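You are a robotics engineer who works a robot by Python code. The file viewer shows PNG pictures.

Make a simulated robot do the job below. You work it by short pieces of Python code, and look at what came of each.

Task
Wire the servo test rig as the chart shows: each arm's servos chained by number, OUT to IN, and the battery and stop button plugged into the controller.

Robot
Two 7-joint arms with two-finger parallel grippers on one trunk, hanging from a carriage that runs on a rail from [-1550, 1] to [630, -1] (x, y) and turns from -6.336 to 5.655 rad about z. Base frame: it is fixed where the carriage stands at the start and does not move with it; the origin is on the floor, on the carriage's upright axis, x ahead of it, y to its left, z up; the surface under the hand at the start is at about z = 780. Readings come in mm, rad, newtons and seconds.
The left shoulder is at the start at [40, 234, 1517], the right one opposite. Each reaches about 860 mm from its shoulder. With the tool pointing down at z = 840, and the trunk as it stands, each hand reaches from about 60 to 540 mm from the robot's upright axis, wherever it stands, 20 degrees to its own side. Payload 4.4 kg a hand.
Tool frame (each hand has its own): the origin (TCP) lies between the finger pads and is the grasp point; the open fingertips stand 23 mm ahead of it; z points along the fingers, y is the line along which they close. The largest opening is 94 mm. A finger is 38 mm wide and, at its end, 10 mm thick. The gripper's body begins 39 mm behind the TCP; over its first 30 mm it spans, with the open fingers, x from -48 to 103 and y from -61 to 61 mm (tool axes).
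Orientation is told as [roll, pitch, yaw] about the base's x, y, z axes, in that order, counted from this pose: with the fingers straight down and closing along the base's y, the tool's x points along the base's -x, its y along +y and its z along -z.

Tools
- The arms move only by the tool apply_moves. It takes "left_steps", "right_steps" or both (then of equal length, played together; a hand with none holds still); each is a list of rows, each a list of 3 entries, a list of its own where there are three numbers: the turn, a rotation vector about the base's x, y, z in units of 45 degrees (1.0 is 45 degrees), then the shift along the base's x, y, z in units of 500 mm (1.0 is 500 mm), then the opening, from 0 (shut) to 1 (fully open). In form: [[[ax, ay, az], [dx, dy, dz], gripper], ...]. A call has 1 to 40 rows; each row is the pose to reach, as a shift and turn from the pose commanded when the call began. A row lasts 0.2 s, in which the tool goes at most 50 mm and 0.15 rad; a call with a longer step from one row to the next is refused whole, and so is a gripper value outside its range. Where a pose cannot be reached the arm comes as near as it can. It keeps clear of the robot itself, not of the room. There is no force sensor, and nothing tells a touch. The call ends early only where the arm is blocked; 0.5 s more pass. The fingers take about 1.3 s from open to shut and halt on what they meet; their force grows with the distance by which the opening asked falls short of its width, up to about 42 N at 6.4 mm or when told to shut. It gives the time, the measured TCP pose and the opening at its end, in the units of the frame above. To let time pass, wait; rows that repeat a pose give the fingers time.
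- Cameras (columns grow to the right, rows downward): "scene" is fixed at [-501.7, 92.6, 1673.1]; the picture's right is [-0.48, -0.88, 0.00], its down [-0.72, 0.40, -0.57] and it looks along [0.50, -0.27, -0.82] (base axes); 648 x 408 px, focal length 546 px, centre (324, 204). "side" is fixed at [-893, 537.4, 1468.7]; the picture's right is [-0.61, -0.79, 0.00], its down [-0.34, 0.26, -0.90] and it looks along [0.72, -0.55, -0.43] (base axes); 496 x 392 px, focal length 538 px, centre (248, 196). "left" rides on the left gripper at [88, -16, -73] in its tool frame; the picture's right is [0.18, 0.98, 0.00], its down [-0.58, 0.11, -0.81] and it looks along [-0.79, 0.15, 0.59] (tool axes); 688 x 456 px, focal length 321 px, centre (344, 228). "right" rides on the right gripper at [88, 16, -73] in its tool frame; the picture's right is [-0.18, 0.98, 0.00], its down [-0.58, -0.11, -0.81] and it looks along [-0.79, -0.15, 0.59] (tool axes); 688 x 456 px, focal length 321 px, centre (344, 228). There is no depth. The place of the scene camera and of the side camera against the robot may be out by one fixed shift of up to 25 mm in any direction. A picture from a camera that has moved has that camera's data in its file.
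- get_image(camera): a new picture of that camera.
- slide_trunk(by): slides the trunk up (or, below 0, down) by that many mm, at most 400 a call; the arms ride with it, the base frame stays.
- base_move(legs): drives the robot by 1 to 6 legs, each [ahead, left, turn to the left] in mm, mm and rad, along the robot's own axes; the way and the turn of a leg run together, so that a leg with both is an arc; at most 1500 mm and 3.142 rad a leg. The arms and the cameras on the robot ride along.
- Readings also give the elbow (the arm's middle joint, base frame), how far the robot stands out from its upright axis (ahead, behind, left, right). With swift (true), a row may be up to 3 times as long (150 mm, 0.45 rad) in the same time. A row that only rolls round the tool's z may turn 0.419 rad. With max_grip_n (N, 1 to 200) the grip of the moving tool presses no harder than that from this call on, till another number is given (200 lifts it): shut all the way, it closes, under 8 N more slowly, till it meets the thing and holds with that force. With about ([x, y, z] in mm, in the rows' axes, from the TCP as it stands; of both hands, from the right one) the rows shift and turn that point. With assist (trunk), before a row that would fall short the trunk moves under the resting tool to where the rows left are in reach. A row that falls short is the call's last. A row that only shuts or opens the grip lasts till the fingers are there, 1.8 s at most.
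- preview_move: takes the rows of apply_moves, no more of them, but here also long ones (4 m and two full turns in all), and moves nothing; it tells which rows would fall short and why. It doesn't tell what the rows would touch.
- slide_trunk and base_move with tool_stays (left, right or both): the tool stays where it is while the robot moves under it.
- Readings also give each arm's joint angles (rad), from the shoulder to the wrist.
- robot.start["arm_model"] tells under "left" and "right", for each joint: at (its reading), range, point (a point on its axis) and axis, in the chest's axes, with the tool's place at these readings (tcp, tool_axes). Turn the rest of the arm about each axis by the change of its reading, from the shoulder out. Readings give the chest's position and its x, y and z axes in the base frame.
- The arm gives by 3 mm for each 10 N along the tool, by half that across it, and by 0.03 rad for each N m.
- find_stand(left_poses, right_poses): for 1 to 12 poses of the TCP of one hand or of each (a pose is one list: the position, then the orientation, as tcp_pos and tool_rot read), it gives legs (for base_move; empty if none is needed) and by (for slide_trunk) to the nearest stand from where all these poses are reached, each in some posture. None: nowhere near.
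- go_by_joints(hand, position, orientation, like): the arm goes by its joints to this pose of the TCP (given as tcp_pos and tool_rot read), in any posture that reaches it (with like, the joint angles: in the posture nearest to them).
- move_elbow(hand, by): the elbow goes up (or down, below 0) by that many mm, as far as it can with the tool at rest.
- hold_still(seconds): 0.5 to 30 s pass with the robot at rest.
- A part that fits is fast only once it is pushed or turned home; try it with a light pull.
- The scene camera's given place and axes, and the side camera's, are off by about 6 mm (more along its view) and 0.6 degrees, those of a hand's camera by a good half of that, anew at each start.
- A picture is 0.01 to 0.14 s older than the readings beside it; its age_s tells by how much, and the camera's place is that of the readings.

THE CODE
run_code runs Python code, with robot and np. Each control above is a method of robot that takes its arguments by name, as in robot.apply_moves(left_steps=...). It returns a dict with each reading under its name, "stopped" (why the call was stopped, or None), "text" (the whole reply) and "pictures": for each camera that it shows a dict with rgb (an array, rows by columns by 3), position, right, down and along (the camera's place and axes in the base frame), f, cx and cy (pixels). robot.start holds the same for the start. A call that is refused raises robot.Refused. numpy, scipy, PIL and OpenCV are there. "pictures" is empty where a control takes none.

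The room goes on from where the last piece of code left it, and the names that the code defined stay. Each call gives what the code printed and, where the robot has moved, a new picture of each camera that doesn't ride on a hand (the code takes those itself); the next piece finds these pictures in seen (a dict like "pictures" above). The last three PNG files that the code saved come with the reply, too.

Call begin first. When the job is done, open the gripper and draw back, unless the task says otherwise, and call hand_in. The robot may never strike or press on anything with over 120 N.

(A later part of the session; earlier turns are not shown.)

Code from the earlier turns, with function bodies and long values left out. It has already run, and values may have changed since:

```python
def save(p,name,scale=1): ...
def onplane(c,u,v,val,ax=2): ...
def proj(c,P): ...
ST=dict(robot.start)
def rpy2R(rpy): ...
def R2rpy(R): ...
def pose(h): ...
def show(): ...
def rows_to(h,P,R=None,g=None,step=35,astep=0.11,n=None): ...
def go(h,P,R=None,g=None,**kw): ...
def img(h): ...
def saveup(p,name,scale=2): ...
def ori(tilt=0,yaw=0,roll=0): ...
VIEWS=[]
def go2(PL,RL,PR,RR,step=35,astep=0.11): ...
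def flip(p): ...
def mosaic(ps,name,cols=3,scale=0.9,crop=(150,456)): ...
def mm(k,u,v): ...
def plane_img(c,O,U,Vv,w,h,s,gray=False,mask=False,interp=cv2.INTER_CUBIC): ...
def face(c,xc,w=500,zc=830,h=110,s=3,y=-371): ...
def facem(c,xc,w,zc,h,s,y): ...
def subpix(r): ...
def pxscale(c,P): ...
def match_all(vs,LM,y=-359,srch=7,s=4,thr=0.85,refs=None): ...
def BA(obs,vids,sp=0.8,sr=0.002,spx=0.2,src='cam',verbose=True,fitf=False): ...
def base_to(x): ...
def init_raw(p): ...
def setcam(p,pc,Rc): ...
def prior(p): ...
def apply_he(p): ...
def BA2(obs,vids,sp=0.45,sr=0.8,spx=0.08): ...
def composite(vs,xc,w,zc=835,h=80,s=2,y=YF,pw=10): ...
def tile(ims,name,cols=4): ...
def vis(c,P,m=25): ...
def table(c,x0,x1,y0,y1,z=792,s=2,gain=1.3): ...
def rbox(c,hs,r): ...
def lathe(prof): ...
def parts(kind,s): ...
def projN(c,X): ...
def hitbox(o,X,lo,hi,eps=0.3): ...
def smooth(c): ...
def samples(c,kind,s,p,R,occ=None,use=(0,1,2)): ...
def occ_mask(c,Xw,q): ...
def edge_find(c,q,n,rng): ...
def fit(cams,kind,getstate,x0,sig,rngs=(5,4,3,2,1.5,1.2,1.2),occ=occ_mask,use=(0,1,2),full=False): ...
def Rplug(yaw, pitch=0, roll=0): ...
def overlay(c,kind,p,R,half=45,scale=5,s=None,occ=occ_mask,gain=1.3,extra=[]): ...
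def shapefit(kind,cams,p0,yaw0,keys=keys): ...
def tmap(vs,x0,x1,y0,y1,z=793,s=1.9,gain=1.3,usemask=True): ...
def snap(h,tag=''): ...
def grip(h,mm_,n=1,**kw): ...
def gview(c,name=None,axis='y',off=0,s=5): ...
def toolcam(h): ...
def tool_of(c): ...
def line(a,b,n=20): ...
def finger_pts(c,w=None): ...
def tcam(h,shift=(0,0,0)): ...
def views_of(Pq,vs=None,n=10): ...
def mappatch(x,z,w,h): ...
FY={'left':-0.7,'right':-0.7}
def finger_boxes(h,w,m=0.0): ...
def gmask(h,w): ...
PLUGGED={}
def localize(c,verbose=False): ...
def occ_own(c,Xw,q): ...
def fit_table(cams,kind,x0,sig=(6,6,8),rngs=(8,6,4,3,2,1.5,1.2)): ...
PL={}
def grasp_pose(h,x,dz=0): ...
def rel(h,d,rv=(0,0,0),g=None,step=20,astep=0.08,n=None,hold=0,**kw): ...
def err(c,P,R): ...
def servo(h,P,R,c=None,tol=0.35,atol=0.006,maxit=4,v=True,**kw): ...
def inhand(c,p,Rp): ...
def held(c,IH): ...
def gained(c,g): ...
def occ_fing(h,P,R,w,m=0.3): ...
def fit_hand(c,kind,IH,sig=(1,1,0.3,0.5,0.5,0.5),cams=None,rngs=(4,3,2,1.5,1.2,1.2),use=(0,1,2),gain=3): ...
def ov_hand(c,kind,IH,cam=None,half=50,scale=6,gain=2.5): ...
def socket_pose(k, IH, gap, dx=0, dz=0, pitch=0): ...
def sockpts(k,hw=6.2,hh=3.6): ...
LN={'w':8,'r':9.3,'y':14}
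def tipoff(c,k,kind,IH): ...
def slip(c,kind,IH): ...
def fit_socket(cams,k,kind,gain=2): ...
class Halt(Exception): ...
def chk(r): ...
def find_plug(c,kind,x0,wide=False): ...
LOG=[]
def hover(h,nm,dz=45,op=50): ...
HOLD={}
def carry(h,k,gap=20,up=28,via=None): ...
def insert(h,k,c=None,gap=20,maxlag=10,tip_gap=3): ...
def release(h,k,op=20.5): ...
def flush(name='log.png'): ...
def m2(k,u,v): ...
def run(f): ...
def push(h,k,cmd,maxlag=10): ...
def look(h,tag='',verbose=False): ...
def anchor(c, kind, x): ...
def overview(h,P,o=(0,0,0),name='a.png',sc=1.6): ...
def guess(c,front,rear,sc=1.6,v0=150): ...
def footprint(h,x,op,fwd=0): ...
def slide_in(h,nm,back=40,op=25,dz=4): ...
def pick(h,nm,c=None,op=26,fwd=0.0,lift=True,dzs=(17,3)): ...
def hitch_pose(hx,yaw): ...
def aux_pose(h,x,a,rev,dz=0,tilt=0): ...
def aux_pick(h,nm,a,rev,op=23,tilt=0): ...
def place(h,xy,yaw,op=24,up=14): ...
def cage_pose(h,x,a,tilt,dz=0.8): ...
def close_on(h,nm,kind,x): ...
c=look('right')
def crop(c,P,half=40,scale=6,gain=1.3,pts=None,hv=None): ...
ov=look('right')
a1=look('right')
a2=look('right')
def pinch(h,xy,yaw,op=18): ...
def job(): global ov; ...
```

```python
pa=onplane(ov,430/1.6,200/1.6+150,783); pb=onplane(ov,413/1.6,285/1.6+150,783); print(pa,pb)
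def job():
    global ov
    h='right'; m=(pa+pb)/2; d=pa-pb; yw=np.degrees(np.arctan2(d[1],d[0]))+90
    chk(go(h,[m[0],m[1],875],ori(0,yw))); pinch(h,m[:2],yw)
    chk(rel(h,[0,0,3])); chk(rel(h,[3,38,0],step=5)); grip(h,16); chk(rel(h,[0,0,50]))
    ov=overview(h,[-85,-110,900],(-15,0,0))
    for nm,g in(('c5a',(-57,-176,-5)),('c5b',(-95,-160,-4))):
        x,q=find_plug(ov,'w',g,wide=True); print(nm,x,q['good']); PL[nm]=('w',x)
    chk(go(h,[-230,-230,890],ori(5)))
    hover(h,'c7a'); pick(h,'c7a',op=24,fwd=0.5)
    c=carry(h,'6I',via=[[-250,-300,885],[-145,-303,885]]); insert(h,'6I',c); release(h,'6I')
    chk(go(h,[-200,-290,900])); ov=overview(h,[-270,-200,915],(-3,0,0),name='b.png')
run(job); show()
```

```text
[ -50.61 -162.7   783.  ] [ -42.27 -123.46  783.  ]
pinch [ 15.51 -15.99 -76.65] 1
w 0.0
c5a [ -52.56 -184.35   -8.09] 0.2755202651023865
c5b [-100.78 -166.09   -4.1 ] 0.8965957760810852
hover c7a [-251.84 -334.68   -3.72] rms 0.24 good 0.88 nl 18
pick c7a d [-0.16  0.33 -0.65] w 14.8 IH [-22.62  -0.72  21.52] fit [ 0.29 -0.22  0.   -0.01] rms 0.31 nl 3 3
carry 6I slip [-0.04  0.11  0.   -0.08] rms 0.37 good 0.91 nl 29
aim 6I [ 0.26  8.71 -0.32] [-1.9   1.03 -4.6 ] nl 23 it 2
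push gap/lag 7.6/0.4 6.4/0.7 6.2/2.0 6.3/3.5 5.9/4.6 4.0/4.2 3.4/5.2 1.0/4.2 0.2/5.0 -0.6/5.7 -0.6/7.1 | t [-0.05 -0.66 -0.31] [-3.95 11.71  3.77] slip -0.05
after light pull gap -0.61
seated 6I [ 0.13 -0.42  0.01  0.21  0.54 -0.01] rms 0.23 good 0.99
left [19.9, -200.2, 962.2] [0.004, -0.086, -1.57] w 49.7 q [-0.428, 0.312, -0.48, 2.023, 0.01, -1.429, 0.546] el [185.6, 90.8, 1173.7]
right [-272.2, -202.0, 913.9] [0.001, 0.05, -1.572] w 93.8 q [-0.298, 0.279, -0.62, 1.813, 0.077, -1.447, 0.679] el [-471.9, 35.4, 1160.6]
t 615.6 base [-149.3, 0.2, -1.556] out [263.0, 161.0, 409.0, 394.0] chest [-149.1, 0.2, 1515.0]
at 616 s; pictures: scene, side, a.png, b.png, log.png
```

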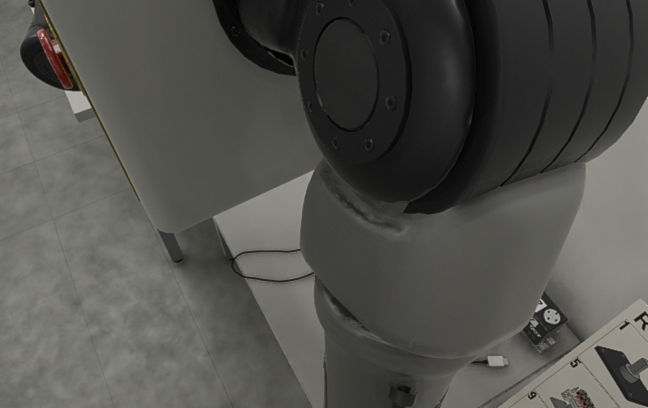

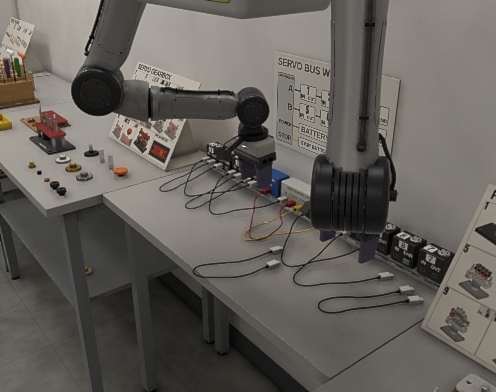

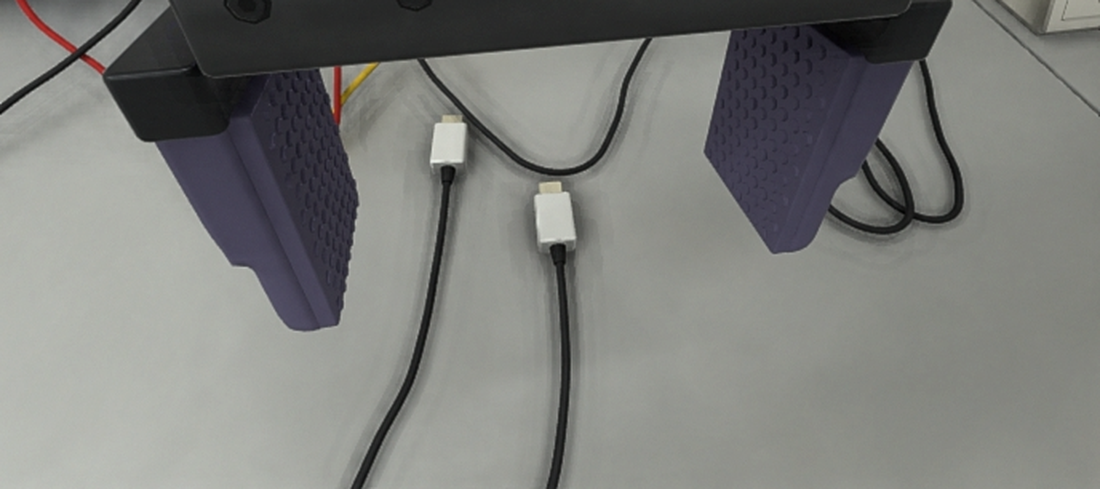

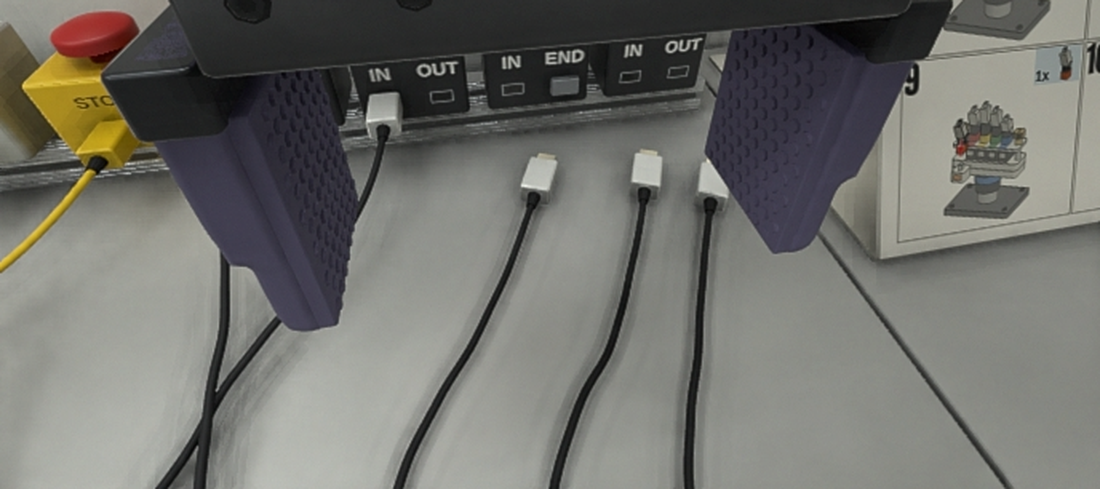

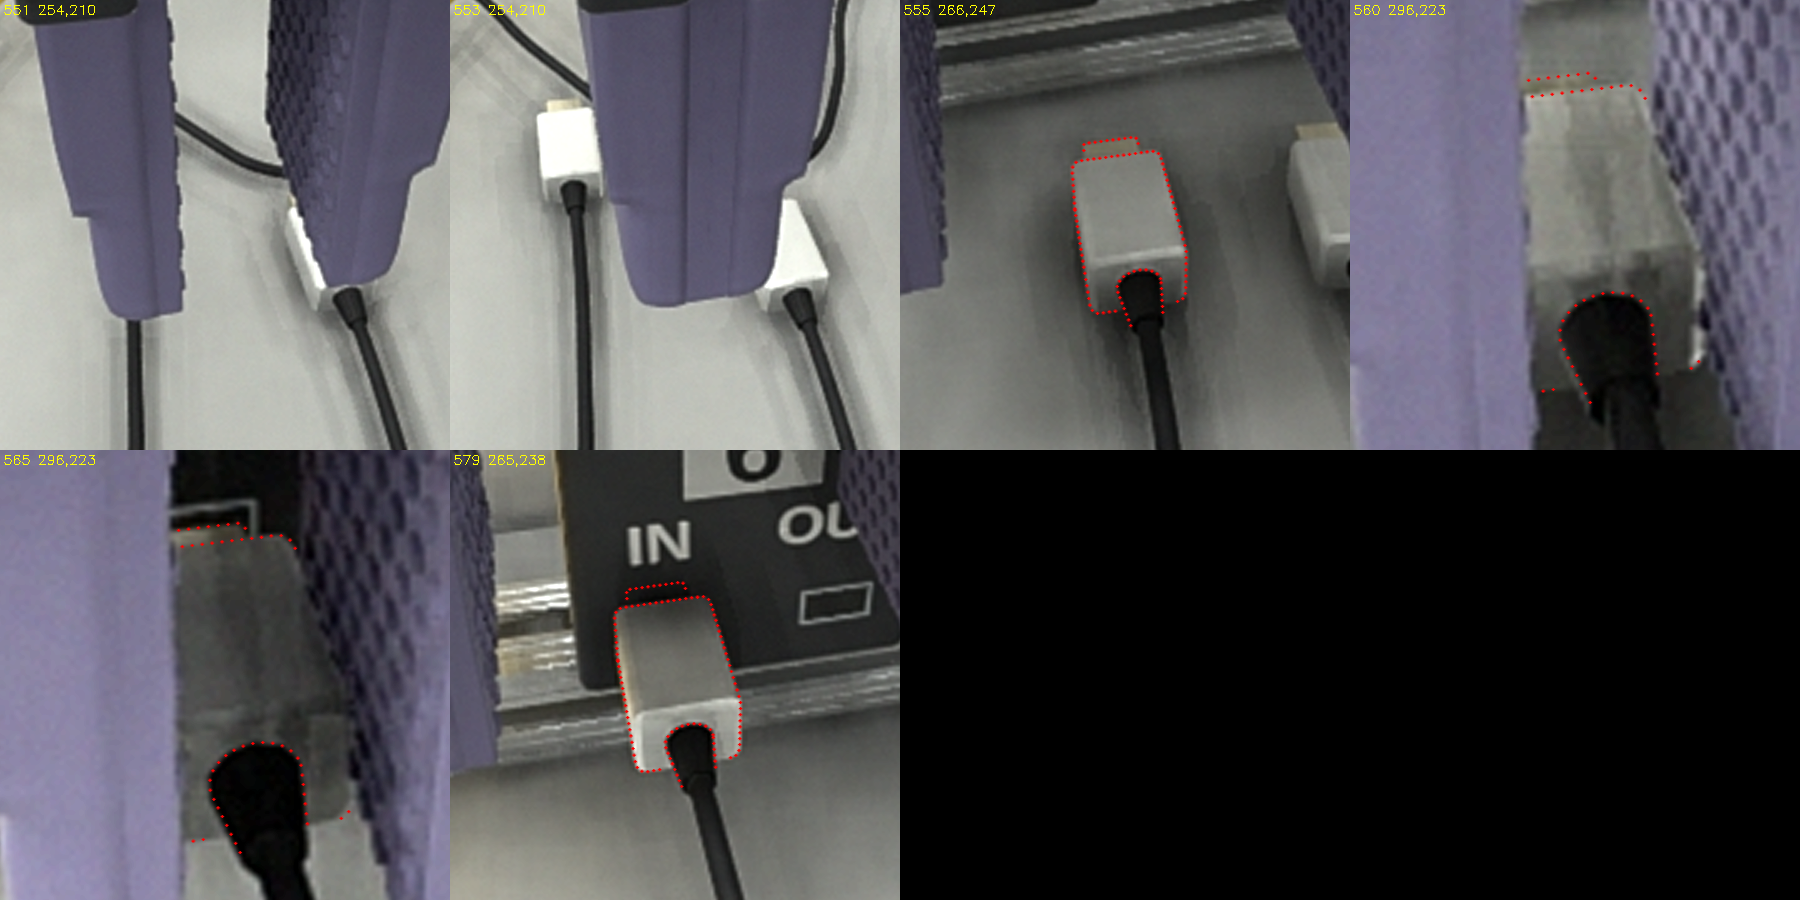

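```python
KNOWN=('t:','left_','right_','trunk travel','robot x','stands out','chest ','left joints allow','right joints allow')
def chk(r):
    if r.get('stopped'): raise Halt(r['stopped'])
    ex=[l for l in r['text'].split('\n') if l.strip() and not l.startswith(KNOWN)]
    if ex: raise Halt('notice: '+' | '.join(ex))
    return r
g=guess(ov,(543,162),(535,185)); x,q=find_plug(ov,'w',g,wide=True); print(g,x,q['good']); PL['c7b']=('w',x)
def job():
    global ov
    h='right'; hover(h,'c7b'); pick(h,'c7b',op=25)
    c=carry(h,'5O'); insert(h,'5O',c); release(h,'5O')
    chk(go(h,[-270,-290,900])); ov=overview(h,[-310,-200,915],(-3,0,0),name='b.png')
run(job); show()
```

```text
[-291.85 -326.35  -23.64] [-293.34 -329.27  -22.88] 0.762965202331543
hover c7b [-293.45 -329.01  -23.14] rms 0.21 good 0.90 nl 8
pick c7b d [ 0.01  0.3  -0.37] w 14.5 IH [-23.17  -0.83  21.48] fit [-0.43 -0.33 -0.    0.03] rms 0.31 nl 2 2
carry 5O slip [ 0.    0.16  0.   -0.02] rms 0.43 good 0.86 nl 23
aim 5O [0.43 8.2  0.52] [ 2.05  1.12 -1.17] nl 23 it 7
push gap/lag 7.6/0.9 6.5/1.3 6.1/2.4 6.1/3.9 5.7/5.0 4.5/5.3 3.8/6.1 0.5/4.3 -0.7/4.6 -0.6/6.1 -0.7/7.6 | t [-0.26 -0.72 -0.37] [-0.27 10.99 -0.85] slip -0.04
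after light pull gap -0.68
seated 5O [ 0.09 -0.47  0.    0.17  0.27  0.01] rms 0.25 good 0.96
left [21.3, -199.9, 961.4] [0.003, -0.086, -1.571] w 49.7 q [-0.428, 0.312, -0.48, 2.025, 0.01, -1.431, 0.546] el [187.1, 90.8, 1174.3]
right [-308.9, -202.8, 915.4] [-0.002, 0.05, -1.573] w 94.0 q [-0.323, 0.351, -0.571, 1.845, 0.133, -1.426, 0.648] el [-499.8, 42.6, 1170.5]
t 640.2 base [-149.3, 0.2, -1.556] out [263.0, 160.0, 410.0, 423.0] chest [-147.6, -0.6, 1516.0]
at 640 s; pictures: scene, side, b.png, log.png
```

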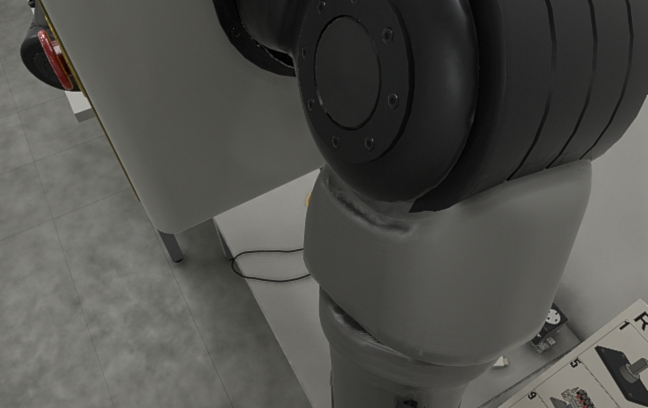

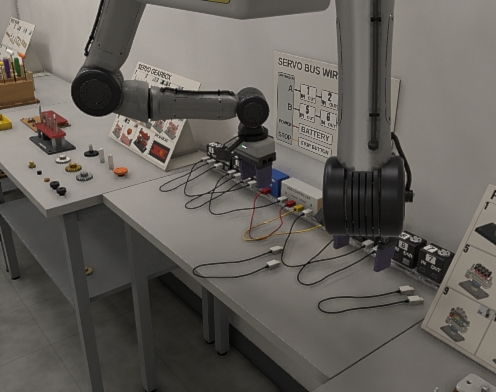

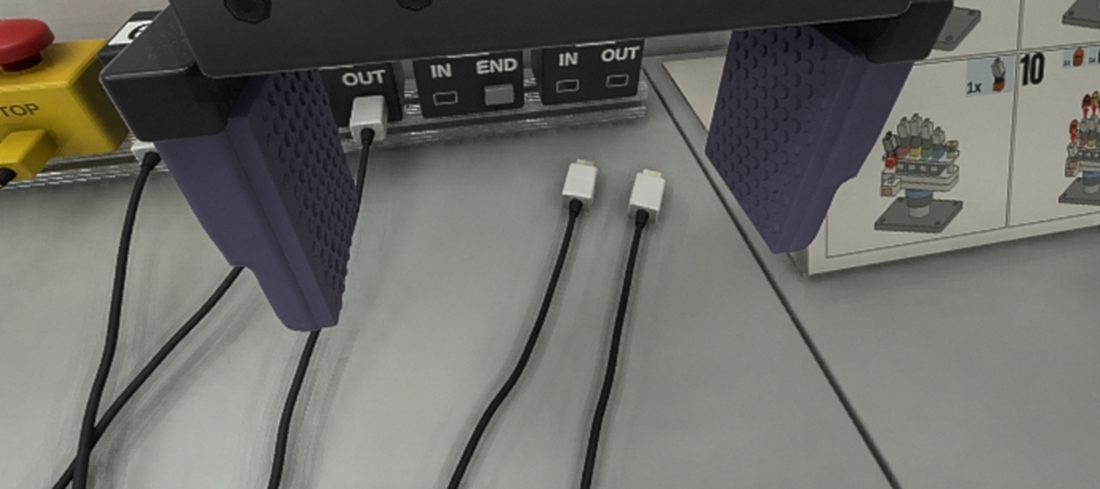

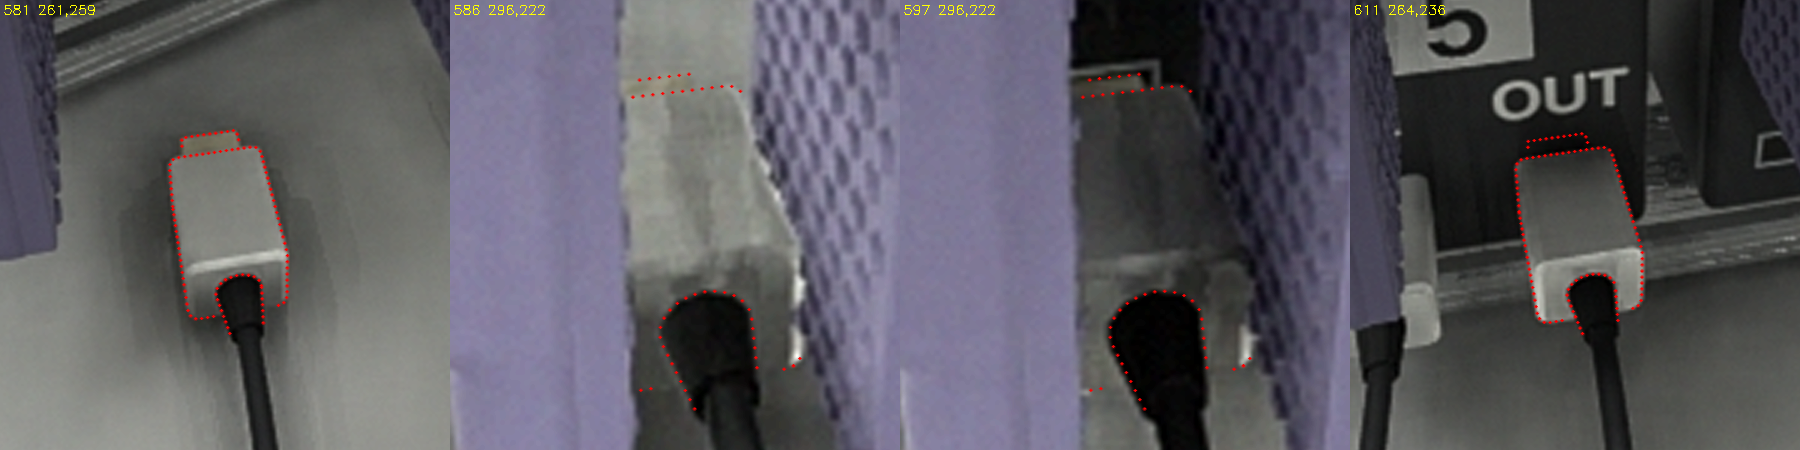

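```python
def job():
    global ov
    h='right'; chk(go('left',[60,-170,960],ori(5))); base_to(-100)
    hover(h,'c8a'); pick(h,'c8a',op=25)
    c=carry(h,'8I'); insert(h,'8I',c); release(h,'8I')
    chk(go(h,[-300,-290,900])); ov=overview(h,[-335,-215,905],(-3,0,0),name='b.png')
run(job); show()
```

```text
hover c8a [-352.79 -321.65  -23.24] rms 0.25 good 0.90 nl 12
pick c8a d [-0.82  0.07 -0.75] w 14.6 IH [-22.84  -0.83  21.14] fit [ 0.23 -0.33  0.    0.01] rms 0.29 nl 2 2
carry 8I slip [ 0.01  0.12  0.   -0.09] rms 0.31 good 0.95 nl 24
aim 8I [ 0.14  9.07 -0.06] [ 1.9  -2.77 -0.28] nl 19 it 2
push gap/lag 8.5/0.9 6.4/0.4 6.4/1.9 5.7/2.6 5.7/4.1 5.4/5.3 3.8/5.1 3.3/6.1 -0.2/4.3 -1.0/4.9 -1.0/6.4 -1.0/7.9 | t [-0.08 -1.06 -0.67] [-1.05 11.2  -0.85] slip -0.02
after light pull gap -1.04
seated 8I [ 0.21 -0.46  0.    0.05  0.35  0.08] rms 0.22 good 0.99
left [107.3, -170.4, 961.5] [-0.001, -0.085, -1.569] w 49.7 q [-0.527, 0.403, -0.422, 2.073, 0.059, -1.356, 0.543] el [264.7, 118.7, 1197.0]
right [-335.4, -213.2, 905.3] [0.007, 0.055, -1.574] w 93.5 q [-0.332, 0.478, -0.478, 1.813, 0.283, -1.337, 0.569] el [-497.7, 36.7, 1187.5]
t 667.4 base [-103.5, 0.8, -1.555] out [274.0, 190.0, 445.0, 474.0] chest [-101.0, -0.3, 1515.1]
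at 667 s; pictures: scene, side, b.png, log.png
```

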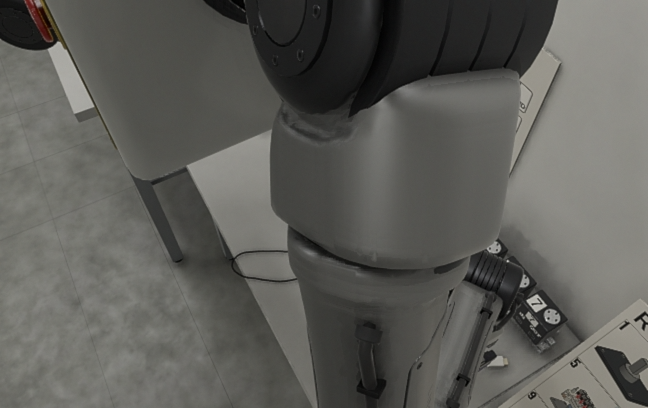

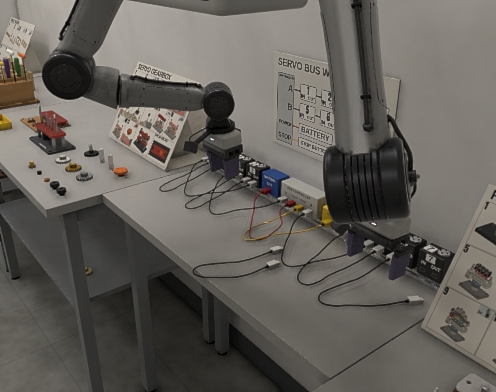

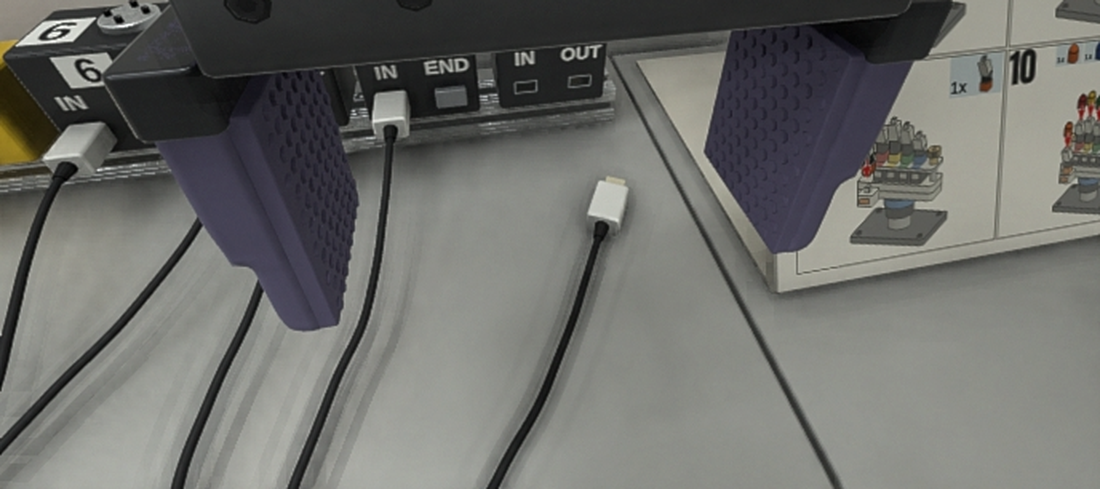

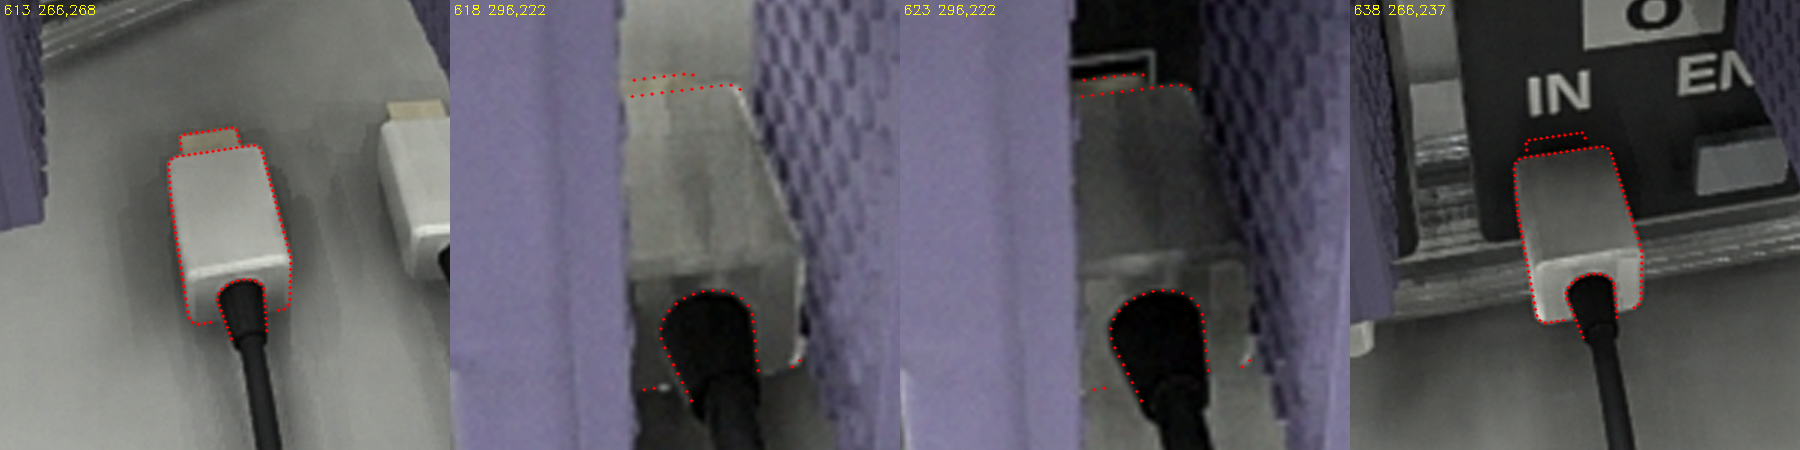

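```python
g=guess(ov,(613,186),(603,212)); x,q=find_plug(ov,'w',g,wide=True); print(g,x,q['good']); PL['c8b']=('w',x)
P,R=grasp_pose('right',x); print(P,min((P+R@np.array([a,b,-60]))[0] for a in(-27,27) for b in(-48,48)))
def job():
    global ov
    h='right'; grip(h,46); hover(h,'c8b',op=46); pick(h,'c8b',op=25)
    chk(go(h,[-365,-295,865],ori(5)))
    c=carry(h,'7O'); insert(h,'7O',c); release(h,'7O')
    chk(go(h,[-340,-290,900])); chk(go(h,[-300,-200,930])); ov=overview(h,[-200,-110,940],(-12,0,0),name='b.png')
run(job); show()
```

```text
[-385.77 -305.22  -31.4 ] [-386.89 -307.15  -28.3 ] 0.8110663294792175
[-375.11 -286.35  806.1 ] -427.6492600633331
hover c8b [-387.28 -306.91  -28.93] rms 0.26 good 0.88 nl 7
pick c8b d [ 0.81 -0.78 -0.37] w 14.8 IH [-22.48  -0.63  21.22] fit [-0.33 -0.13  0.   -0.04] rms 0.38 nl 1 1
carry 7O slip [ 0.01  0.04  0.   -0.07] rms 0.34 good 0.94 nl 12
aim 7O [ 0.21  8.46 -0.03] [-3.82  1.57  4.54] nl 8 it 3
push gap/lag 7.7/0.7 6.2/0.7 5.8/1.8 5.8/3.3 4.5/3.5 4.5/5.0 3.7/5.7 0.6/4.1 -0.5/4.5 -0.6/6.0 -0.5/7.5 | t [ 0.07 -0.5  -0.24] [-3.35  7.56  4.22] slip -0.01
after light pull gap -0.65
seated 7O [ 0.16 -0.47  0.01  0.03  0.43  0.  ] rms 0.18 good 1.00
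left [108.2, -170.6, 960.8] [0.0, -0.087, -1.569] w 49.7 q [-0.527, 0.403, -0.422, 2.073, 0.059, -1.356, 0.543] el [266.7, 117.9, 1197.8]
right [-200.6, -109.4, 938.9] [0.0, 0.208, -1.571] w 93.8 q [-0.449, 0.26, -0.661, 1.937, 0.054, -1.585, 0.721] el [-415.5, 91.4, 1175.5]
t 695.6 base [-103.5, 0.8, -1.555] out [220.0, 190.0, 445.0, 385.0] chest [-101.4, 0.0, 1515.7]
at 696 s; pictures: scene, side, b.png, log.png
```

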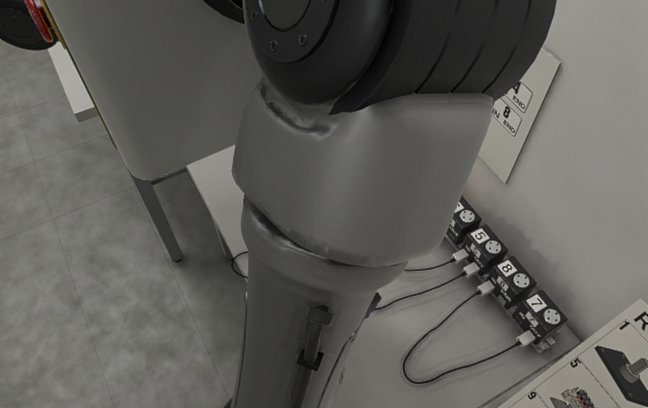

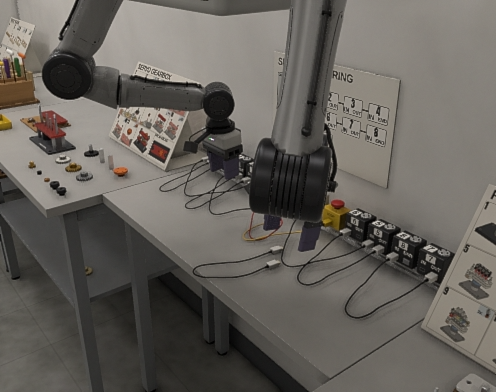

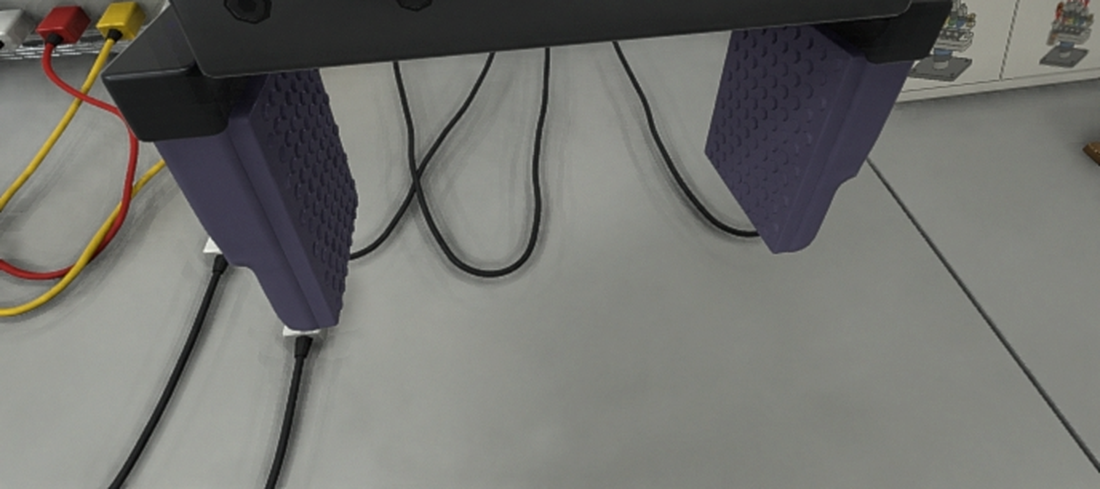

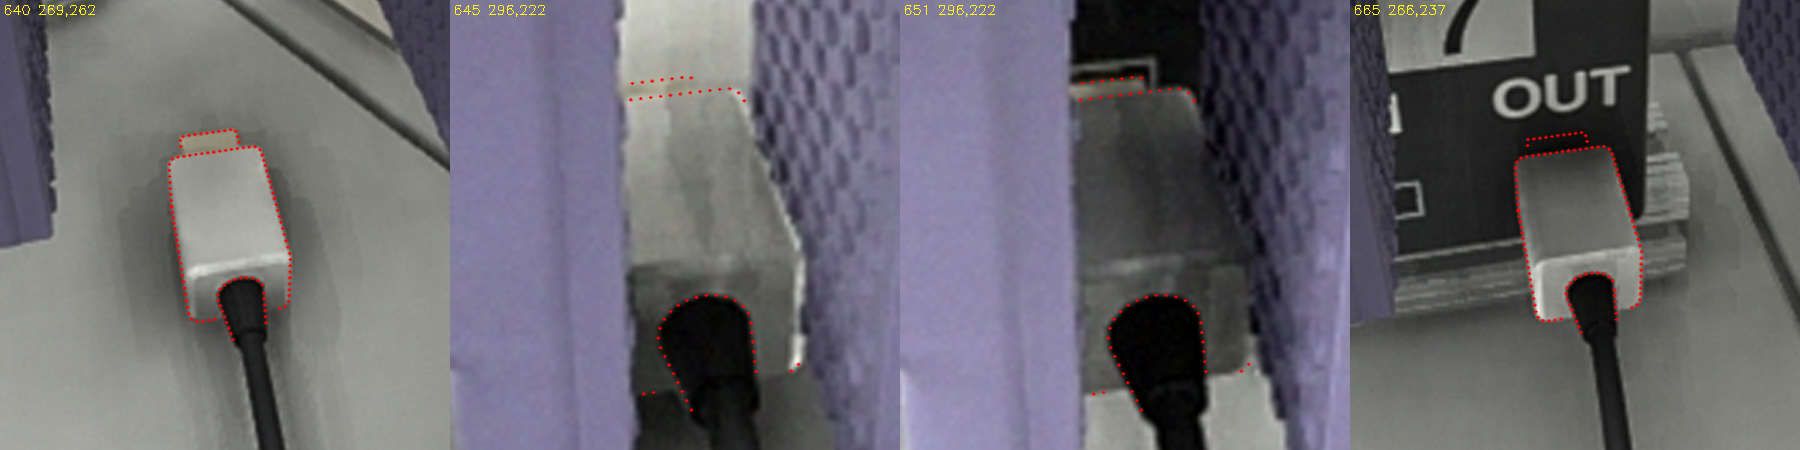

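```python
def job():
    global ov
    h='left'; chk(go('right',[-290,-130,940],ori(5)))
    chk(go(h,[-40,-140,900],ori(-10),g=1.0)); c=look(h)
    save(tmap([c],-150,20,-260,-80,z=783,s=3,gain=1.3),'b.png')
    m=(pa+pb)/2; d=pa-pb; yw=np.degrees(np.arctan2(d[1],d[0]))+90
    # confirm the lead is still where it was measured
    u,v=proj(c,m).astype(int); print('lead pixel',c['rgb'][v,u],c['rgb'][v,u+12])
    if c['rgb'][v,u].mean()>50: raise Halt('lead not there')
    chk(go(h,[m[0],m[1],875],ori(0,yw))); pinch(h,m[:2],yw)
    if not 1.5<ST['left_grip_width']<4.5: raise Halt('no lead in the fingers')
    chk(rel(h,[0,0,3])); chk(rel(h,[5,38,0],step=5)); grip(h,16); chk(rel(h,[0,0,50]))
    ov=overview(h,[-60,-110,900],(-15,0,0))
    for nm,g in(('c5a',(-54,-176,-7)),('c5b',(-100.8,-166,-4))):
        x,q=find_plug(ov,'w',g,wide=True); print(nm,x,q['good']); PL[nm]=('w',x)
run(job); show()
```

```text
lead pixel [19 19 18] [79 76 72]
pinch [0.87 0.25 1.16] 9
w 2.4
c5a [ -55.   -174.01  -11.57] 0.7712237238883972
c5b [-104.56 -167.73  -13.17] 0.866427481174469
left [-58.6, -111.0, 899.0] [0.002, 0.267, -1.574] w 94.1 q [-0.417, 0.037, -0.625, 1.686, -0.065, -1.545, 0.606] el [127.1, 94.3, 1164.8]
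right [-290.0, -130.5, 940.9] [-0.002, -0.089, -1.57] w 93.8 q [-0.571, 0.468, -0.559, 2.037, -0.028, -1.25, 0.74] el [-491.1, 115.6, 1213.2]
t 709.3 base [-103.5, 0.8, -1.555] out [216.0, 202.0, 305.0, 467.0] chest [-101.5, 0.0, 1516.0]
at 709 s; pictures: scene, side, b.png, a.png, log.png
```

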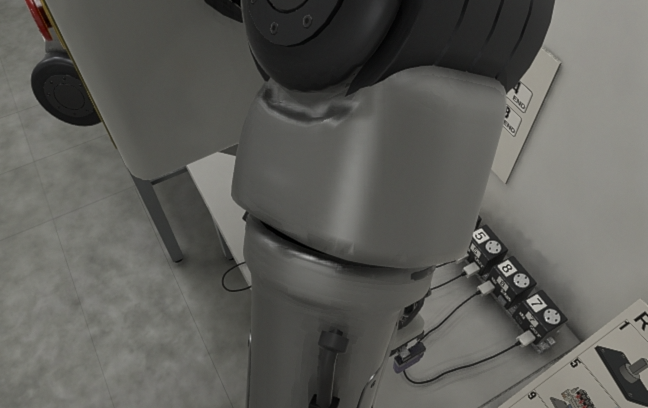

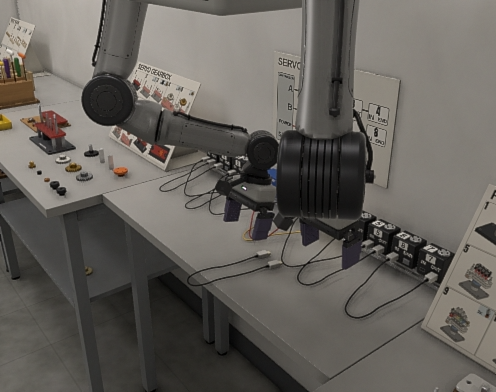

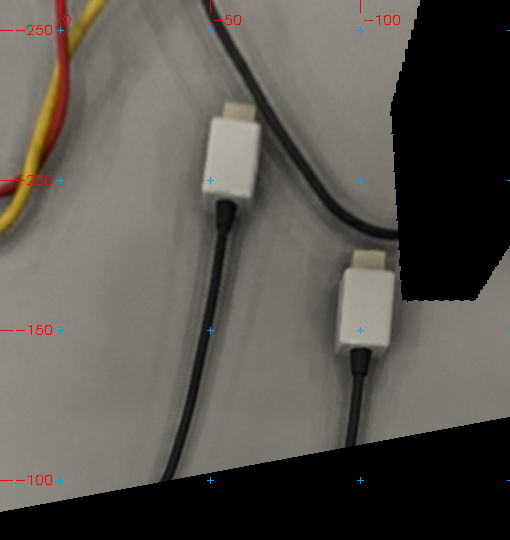

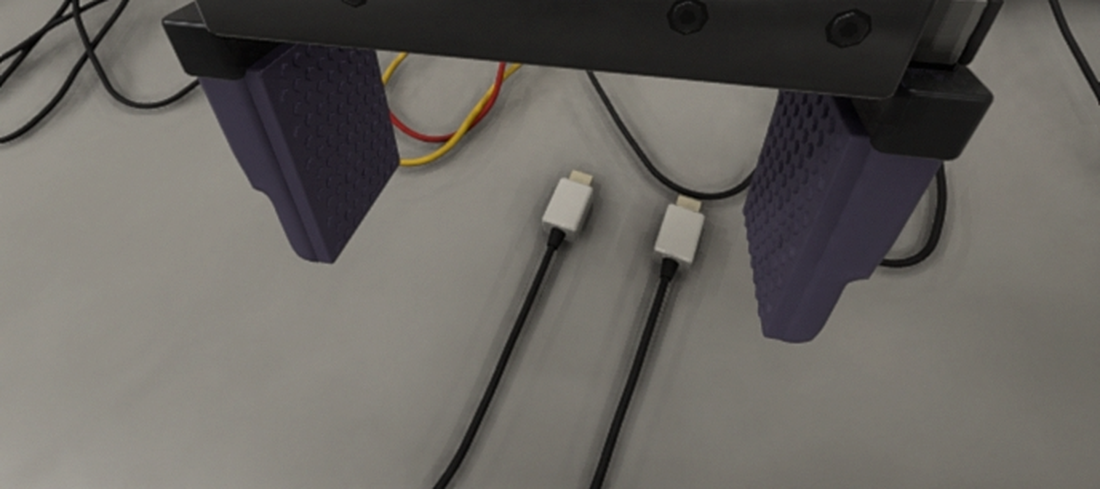

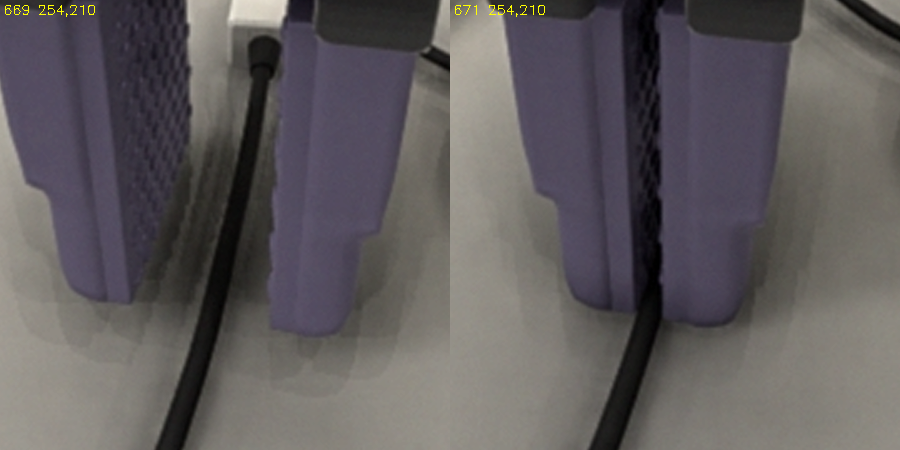

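```python
def job():
    global c
    base_to(-50); hover('left','c5a'); pick('left','c5a')
    chk(go('left',[10,-145,875],ori(5,0),step=20)); chk(go('left',[65,-125,875],ori(5,0),step=20))
    hover('right','c5b'); pick('right','c5b')
    chk(go2([40,-170,900],ori(5),[-125,-170,900],ori(5),step=20,astep=0.08))
    chk(base_to(-190))
    chk(go2([-150,-240,905],ori(5),[-320,-240,905],ori(5),step=20))
    chk(go2([-171,-300,900],ori(5),[-350,-300,900],ori(5),step=20))
run(job); show()
```

```text
hover c5a [ -55.6  -174.23  -11.38] rms 0.27 good 0.81 nl 10
pick c5a d [-0.78 -0.09 -0.16] w 14.9 IH [-23.03  -0.4   21.03] fit [ 0.46  0.3   0.   -0.02] rms 0.27 nl 10 11
hover c5b [-105.89 -167.45  -18.17] rms 0.20 good 0.89 nl 4
pick c5b d [-1.07  0.17 -0.74] w 14.8 IH [-22.38  -0.7   21.7 ] fit [-0.3  -0.2   0.   -0.12] rms 0.26 nl 2 2
left [-170.3, -301.3, 899.2] [-0.006, -0.085, -1.569] w 14.9 q [-0.094, -0.04, -0.606, 1.475, -0.134, -1.349, 0.609] el [15.1, -25.7, 1142.8]
right [-348.9, -300.1, 900.0] [0.002, -0.09, -1.565] w 14.6 q [-0.155, 0.271, -0.52, 1.66, 0.11, -1.316, 0.553] el [-510.2, -17.0, 1148.1]
t 734.6 base [-188.4, -1.7, -1.556] out [347.0, 94.0, 300.0, 395.0] chest [-190.7, 0.1, 1515.1]
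at 735 s; pictures: scene, side, log.png
```

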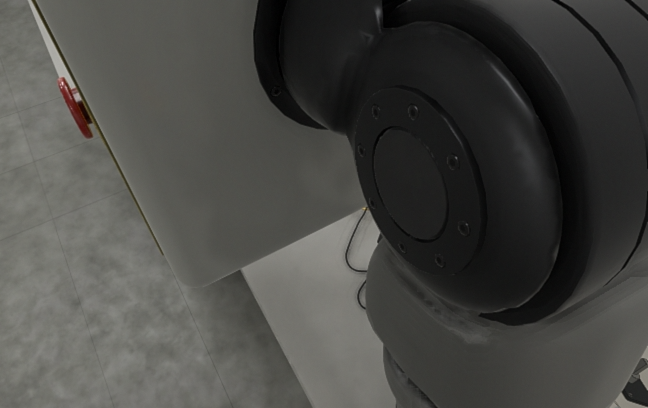

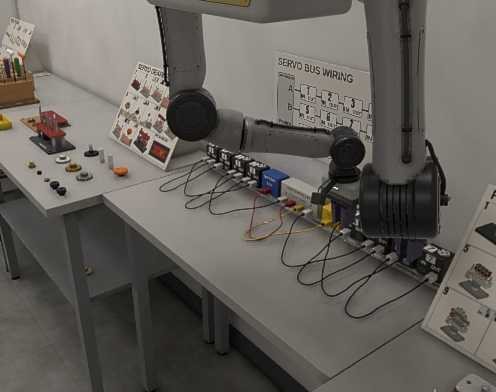

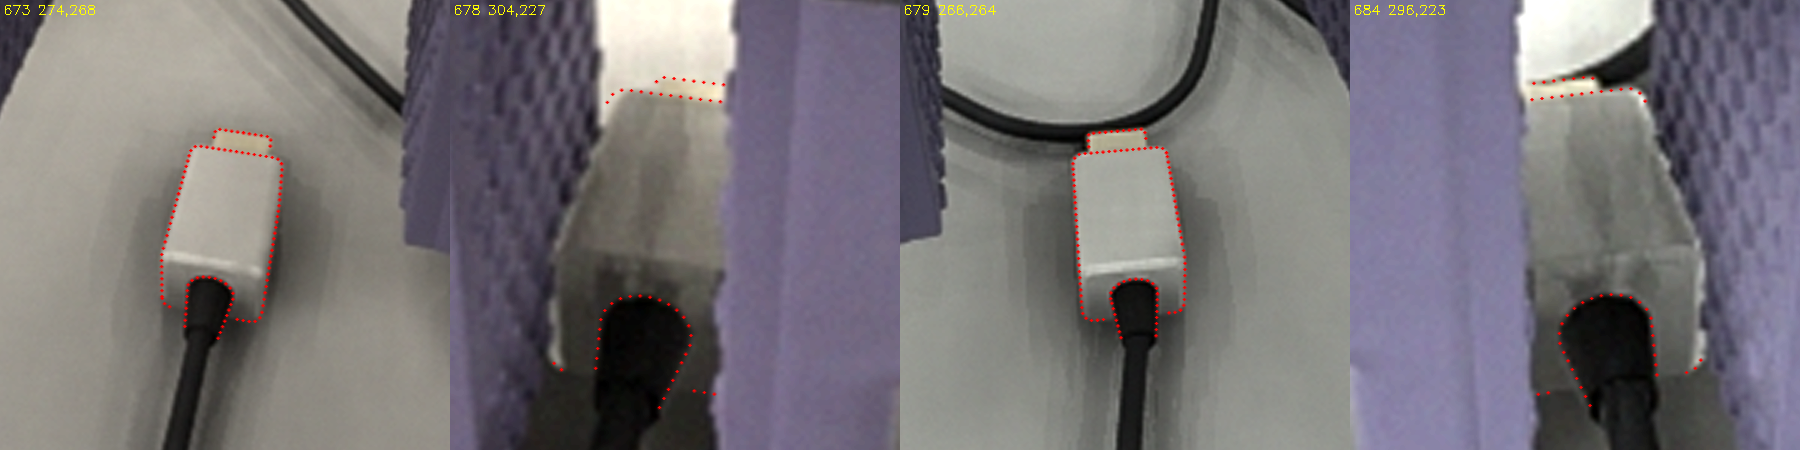

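```python
def job():
    c=carry('right','7I'); insert('right','7I',c); release('right','7I')
    chk(go('right',[-335,-285,900]))
    c=carry('left','6O'); insert('left','6O',c); release('left','6O')
    chk(go('left',[-150,-285,900]))
run(job); show(); print(sorted(PLUGGED),HOLD)
```

```text
carry 7I slip [ 0.03  0.08  0.   -0.05] rms 0.30 good 0.93 nl 16
aim 7I [-0.69  8.66  0.48] [ 1.48  5.67 -4.42] nl 8 it 7
HALT: not aimed
left [-170.5, -300.5, 900.2] [-0.003, -0.086, -1.57] w 14.9 q [-0.094, -0.04, -0.606, 1.473, -0.134, -1.349, 0.609] el [15.1, -25.7, 1142.8]
right [-351.1, -325.4, 841.9] [-0.001, -0.086, -1.573] w 14.6 q [-0.054, 0.209, -0.522, 1.363, 0.119, -1.14, 0.518] el [-487.6, -52.8, 1142.8]
t 740.7 base [-188.4, -1.7, -1.556] out [369.0, 94.0, 300.0, 373.0] chest [-190.8, 0.1, 1515.1]
['1I', '1O', '2I', '2O', '3I', '3O', '4I', '5I', '5O', '6I', '7O', '8I', 'A', 'B', 'BAT', 'BTN', 'PWR', 'STP'] {'left': ('c5a', 'w', (array([-23.03,  -0.4 ,  21.03]), array([[-1.  , -0.  , -0.08],
       [-0.  ,  1.  , -0.  ],
       [ 0.08, -0.  , -1.  ]]))), 'right': ('c5b', 'w', (array([-22.38,  -0.7 ,  21.7 ]), array([[-1.  , -0.  , -0.09],
       [-0.  ,  1.  , -0.  ],
       [ 0.09, -0.  , -1.  ]])))}
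at 741 s; pictures: scene, side, log.png
```

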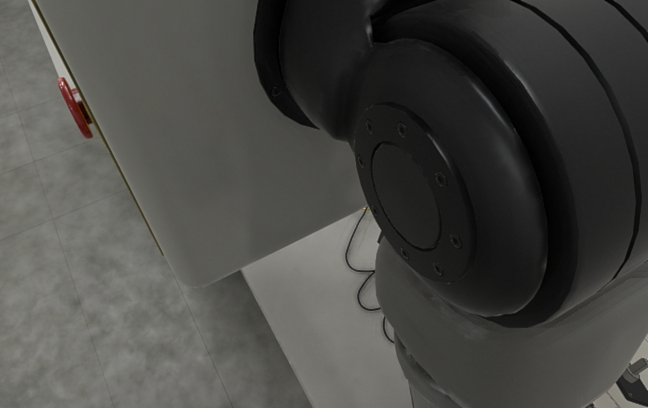

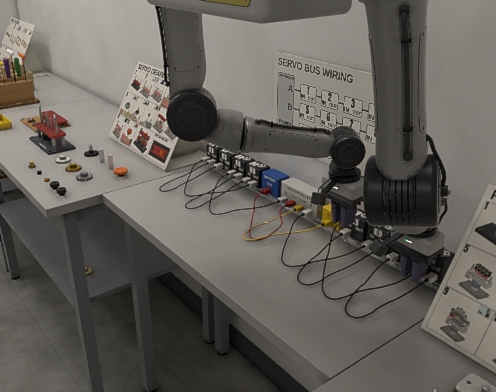

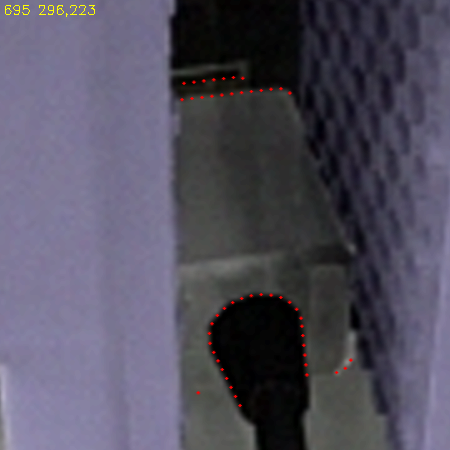

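```python
IH=HOLD['right'][2]
for k in VIEWS[-10:]: print(k['id'],tipoff(k,'7I','w',IH),k['nl'])
def aim_push(h,k):
    nm,kind,IH=HOLD[h]; ln=LN[kind]; c=look(h); t,ang=tipoff(c,k,kind,IH)
    for i in range(10):
        if t[1]<ln+1.6 and max(abs(t[0]),abs(t[2]))<0.35: break
        chk(rel(h,[-t[0]*0.45,-np.clip(t[1]-ln-0.9,-0.3,1.0),-t[2]*0.45])); c=look(h); t,ang=tipoff(c,k,kind,IH); print(t,ang)
    LOG.append(ov_hand(c,kind,IH,half=45,scale=5))
    if max(abs(t[0]),abs(t[2]))>0.5: raise Halt('not aimed')
    return push(h,k,t[1])
def job():
    aim_push('right','7I'); release('right','7I')
    chk(go('right',[-335,-285,900]))
    c=carry('left','6O'); insert('left','6O',c); release('left','6O')
    chk(go('left',[-150,-285,900]))
run(job); show(); print(len(PLUGGED),list(HOLD))
```

```text
686 (array([ 0.35, 15.47,  0.37]), array([ 2.12,  5.17, -3.14])) 9
687 (array([ 0.85, 11.36, -0.3 ]), array([ 1.99,  5.03, -4.62])) 9
688 (array([ 0.28, 10.42, -0.34]), array([ 1.55,  5.11, -4.39])) 9
689 (array([-0.02,  9.84,  0.5 ]), array([ 2.07,  5.49, -3.71])) 9
690 (array([ 0.72,  9.35, -0.6 ]), array([ 1.28,  5.98, -4.33])) 9
691 (array([ 0.29,  8.47, -0.65]), array([ 1.36,  5.46, -4.63])) 9
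692 (array([-0.99,  8.68,  0.48]), array([ 1.05,  5.13, -4.65])) 8
693 (array([ 0.29,  8.07, -0.7 ]), array([ 1.65,  5.73, -3.75])) 8
694 (array([0.57, 8.1 , 0.5 ]), array([ 2.1 ,  5.5 , -4.25])) 9
695 (array([-0.69,  8.66,  0.48]), array([ 1.48,  5.67, -4.42])) 8
[-0.63  8.28 -0.61] [ 1.3   6.86 -4.01]
[-0.09  7.94 -0.49] [ 1.22  6.14 -3.87]
[0.09 7.98 0.52] [ 2.11  6.12 -4.05]
[-0.85  8.45  0.55] [ 1.38  7.1  -4.48]
[-0.63  9.41  0.52] [ 1.38  5.44 -4.34]
[0.36 9.02 0.4 ] [ 2.12  5.24 -4.3 ]
[ 0.4   9.12 -0.85] [ 1.6   7.13 -4.28]
[ 0.2   8.49 -0.86] [ 1.5   6.6  -5.01]
[-0.9   8.64  0.28] [ 1.42  5.69 -4.8 ]
[0.61 8.95 0.16] [ 1.64  5.82 -4.02]
HALT: not aimed
left [-170.3, -300.5, 900.2] [-0.003, -0.086, -1.57] w 14.9 q [-0.094, -0.04, -0.606, 1.473, -0.134, -1.349, 0.609] el [15.1, -25.7, 1142.8]
right [-349.0, -327.4, 841.7] [-0.001, -0.086, -1.573] w 14.6 q [-0.054, 0.206, -0.522, 1.363, 0.115, -1.14, 0.52] el [-485.8, -50.2, 1143.0]
t 744.8 base [-188.4, -1.7, -1.556] out [368.0, 94.0, 300.0, 372.0] chest [-190.7, 0.1, 1515.1]
18 ['left', 'right']
at 745 s; pictures: scene, side, log.png
```

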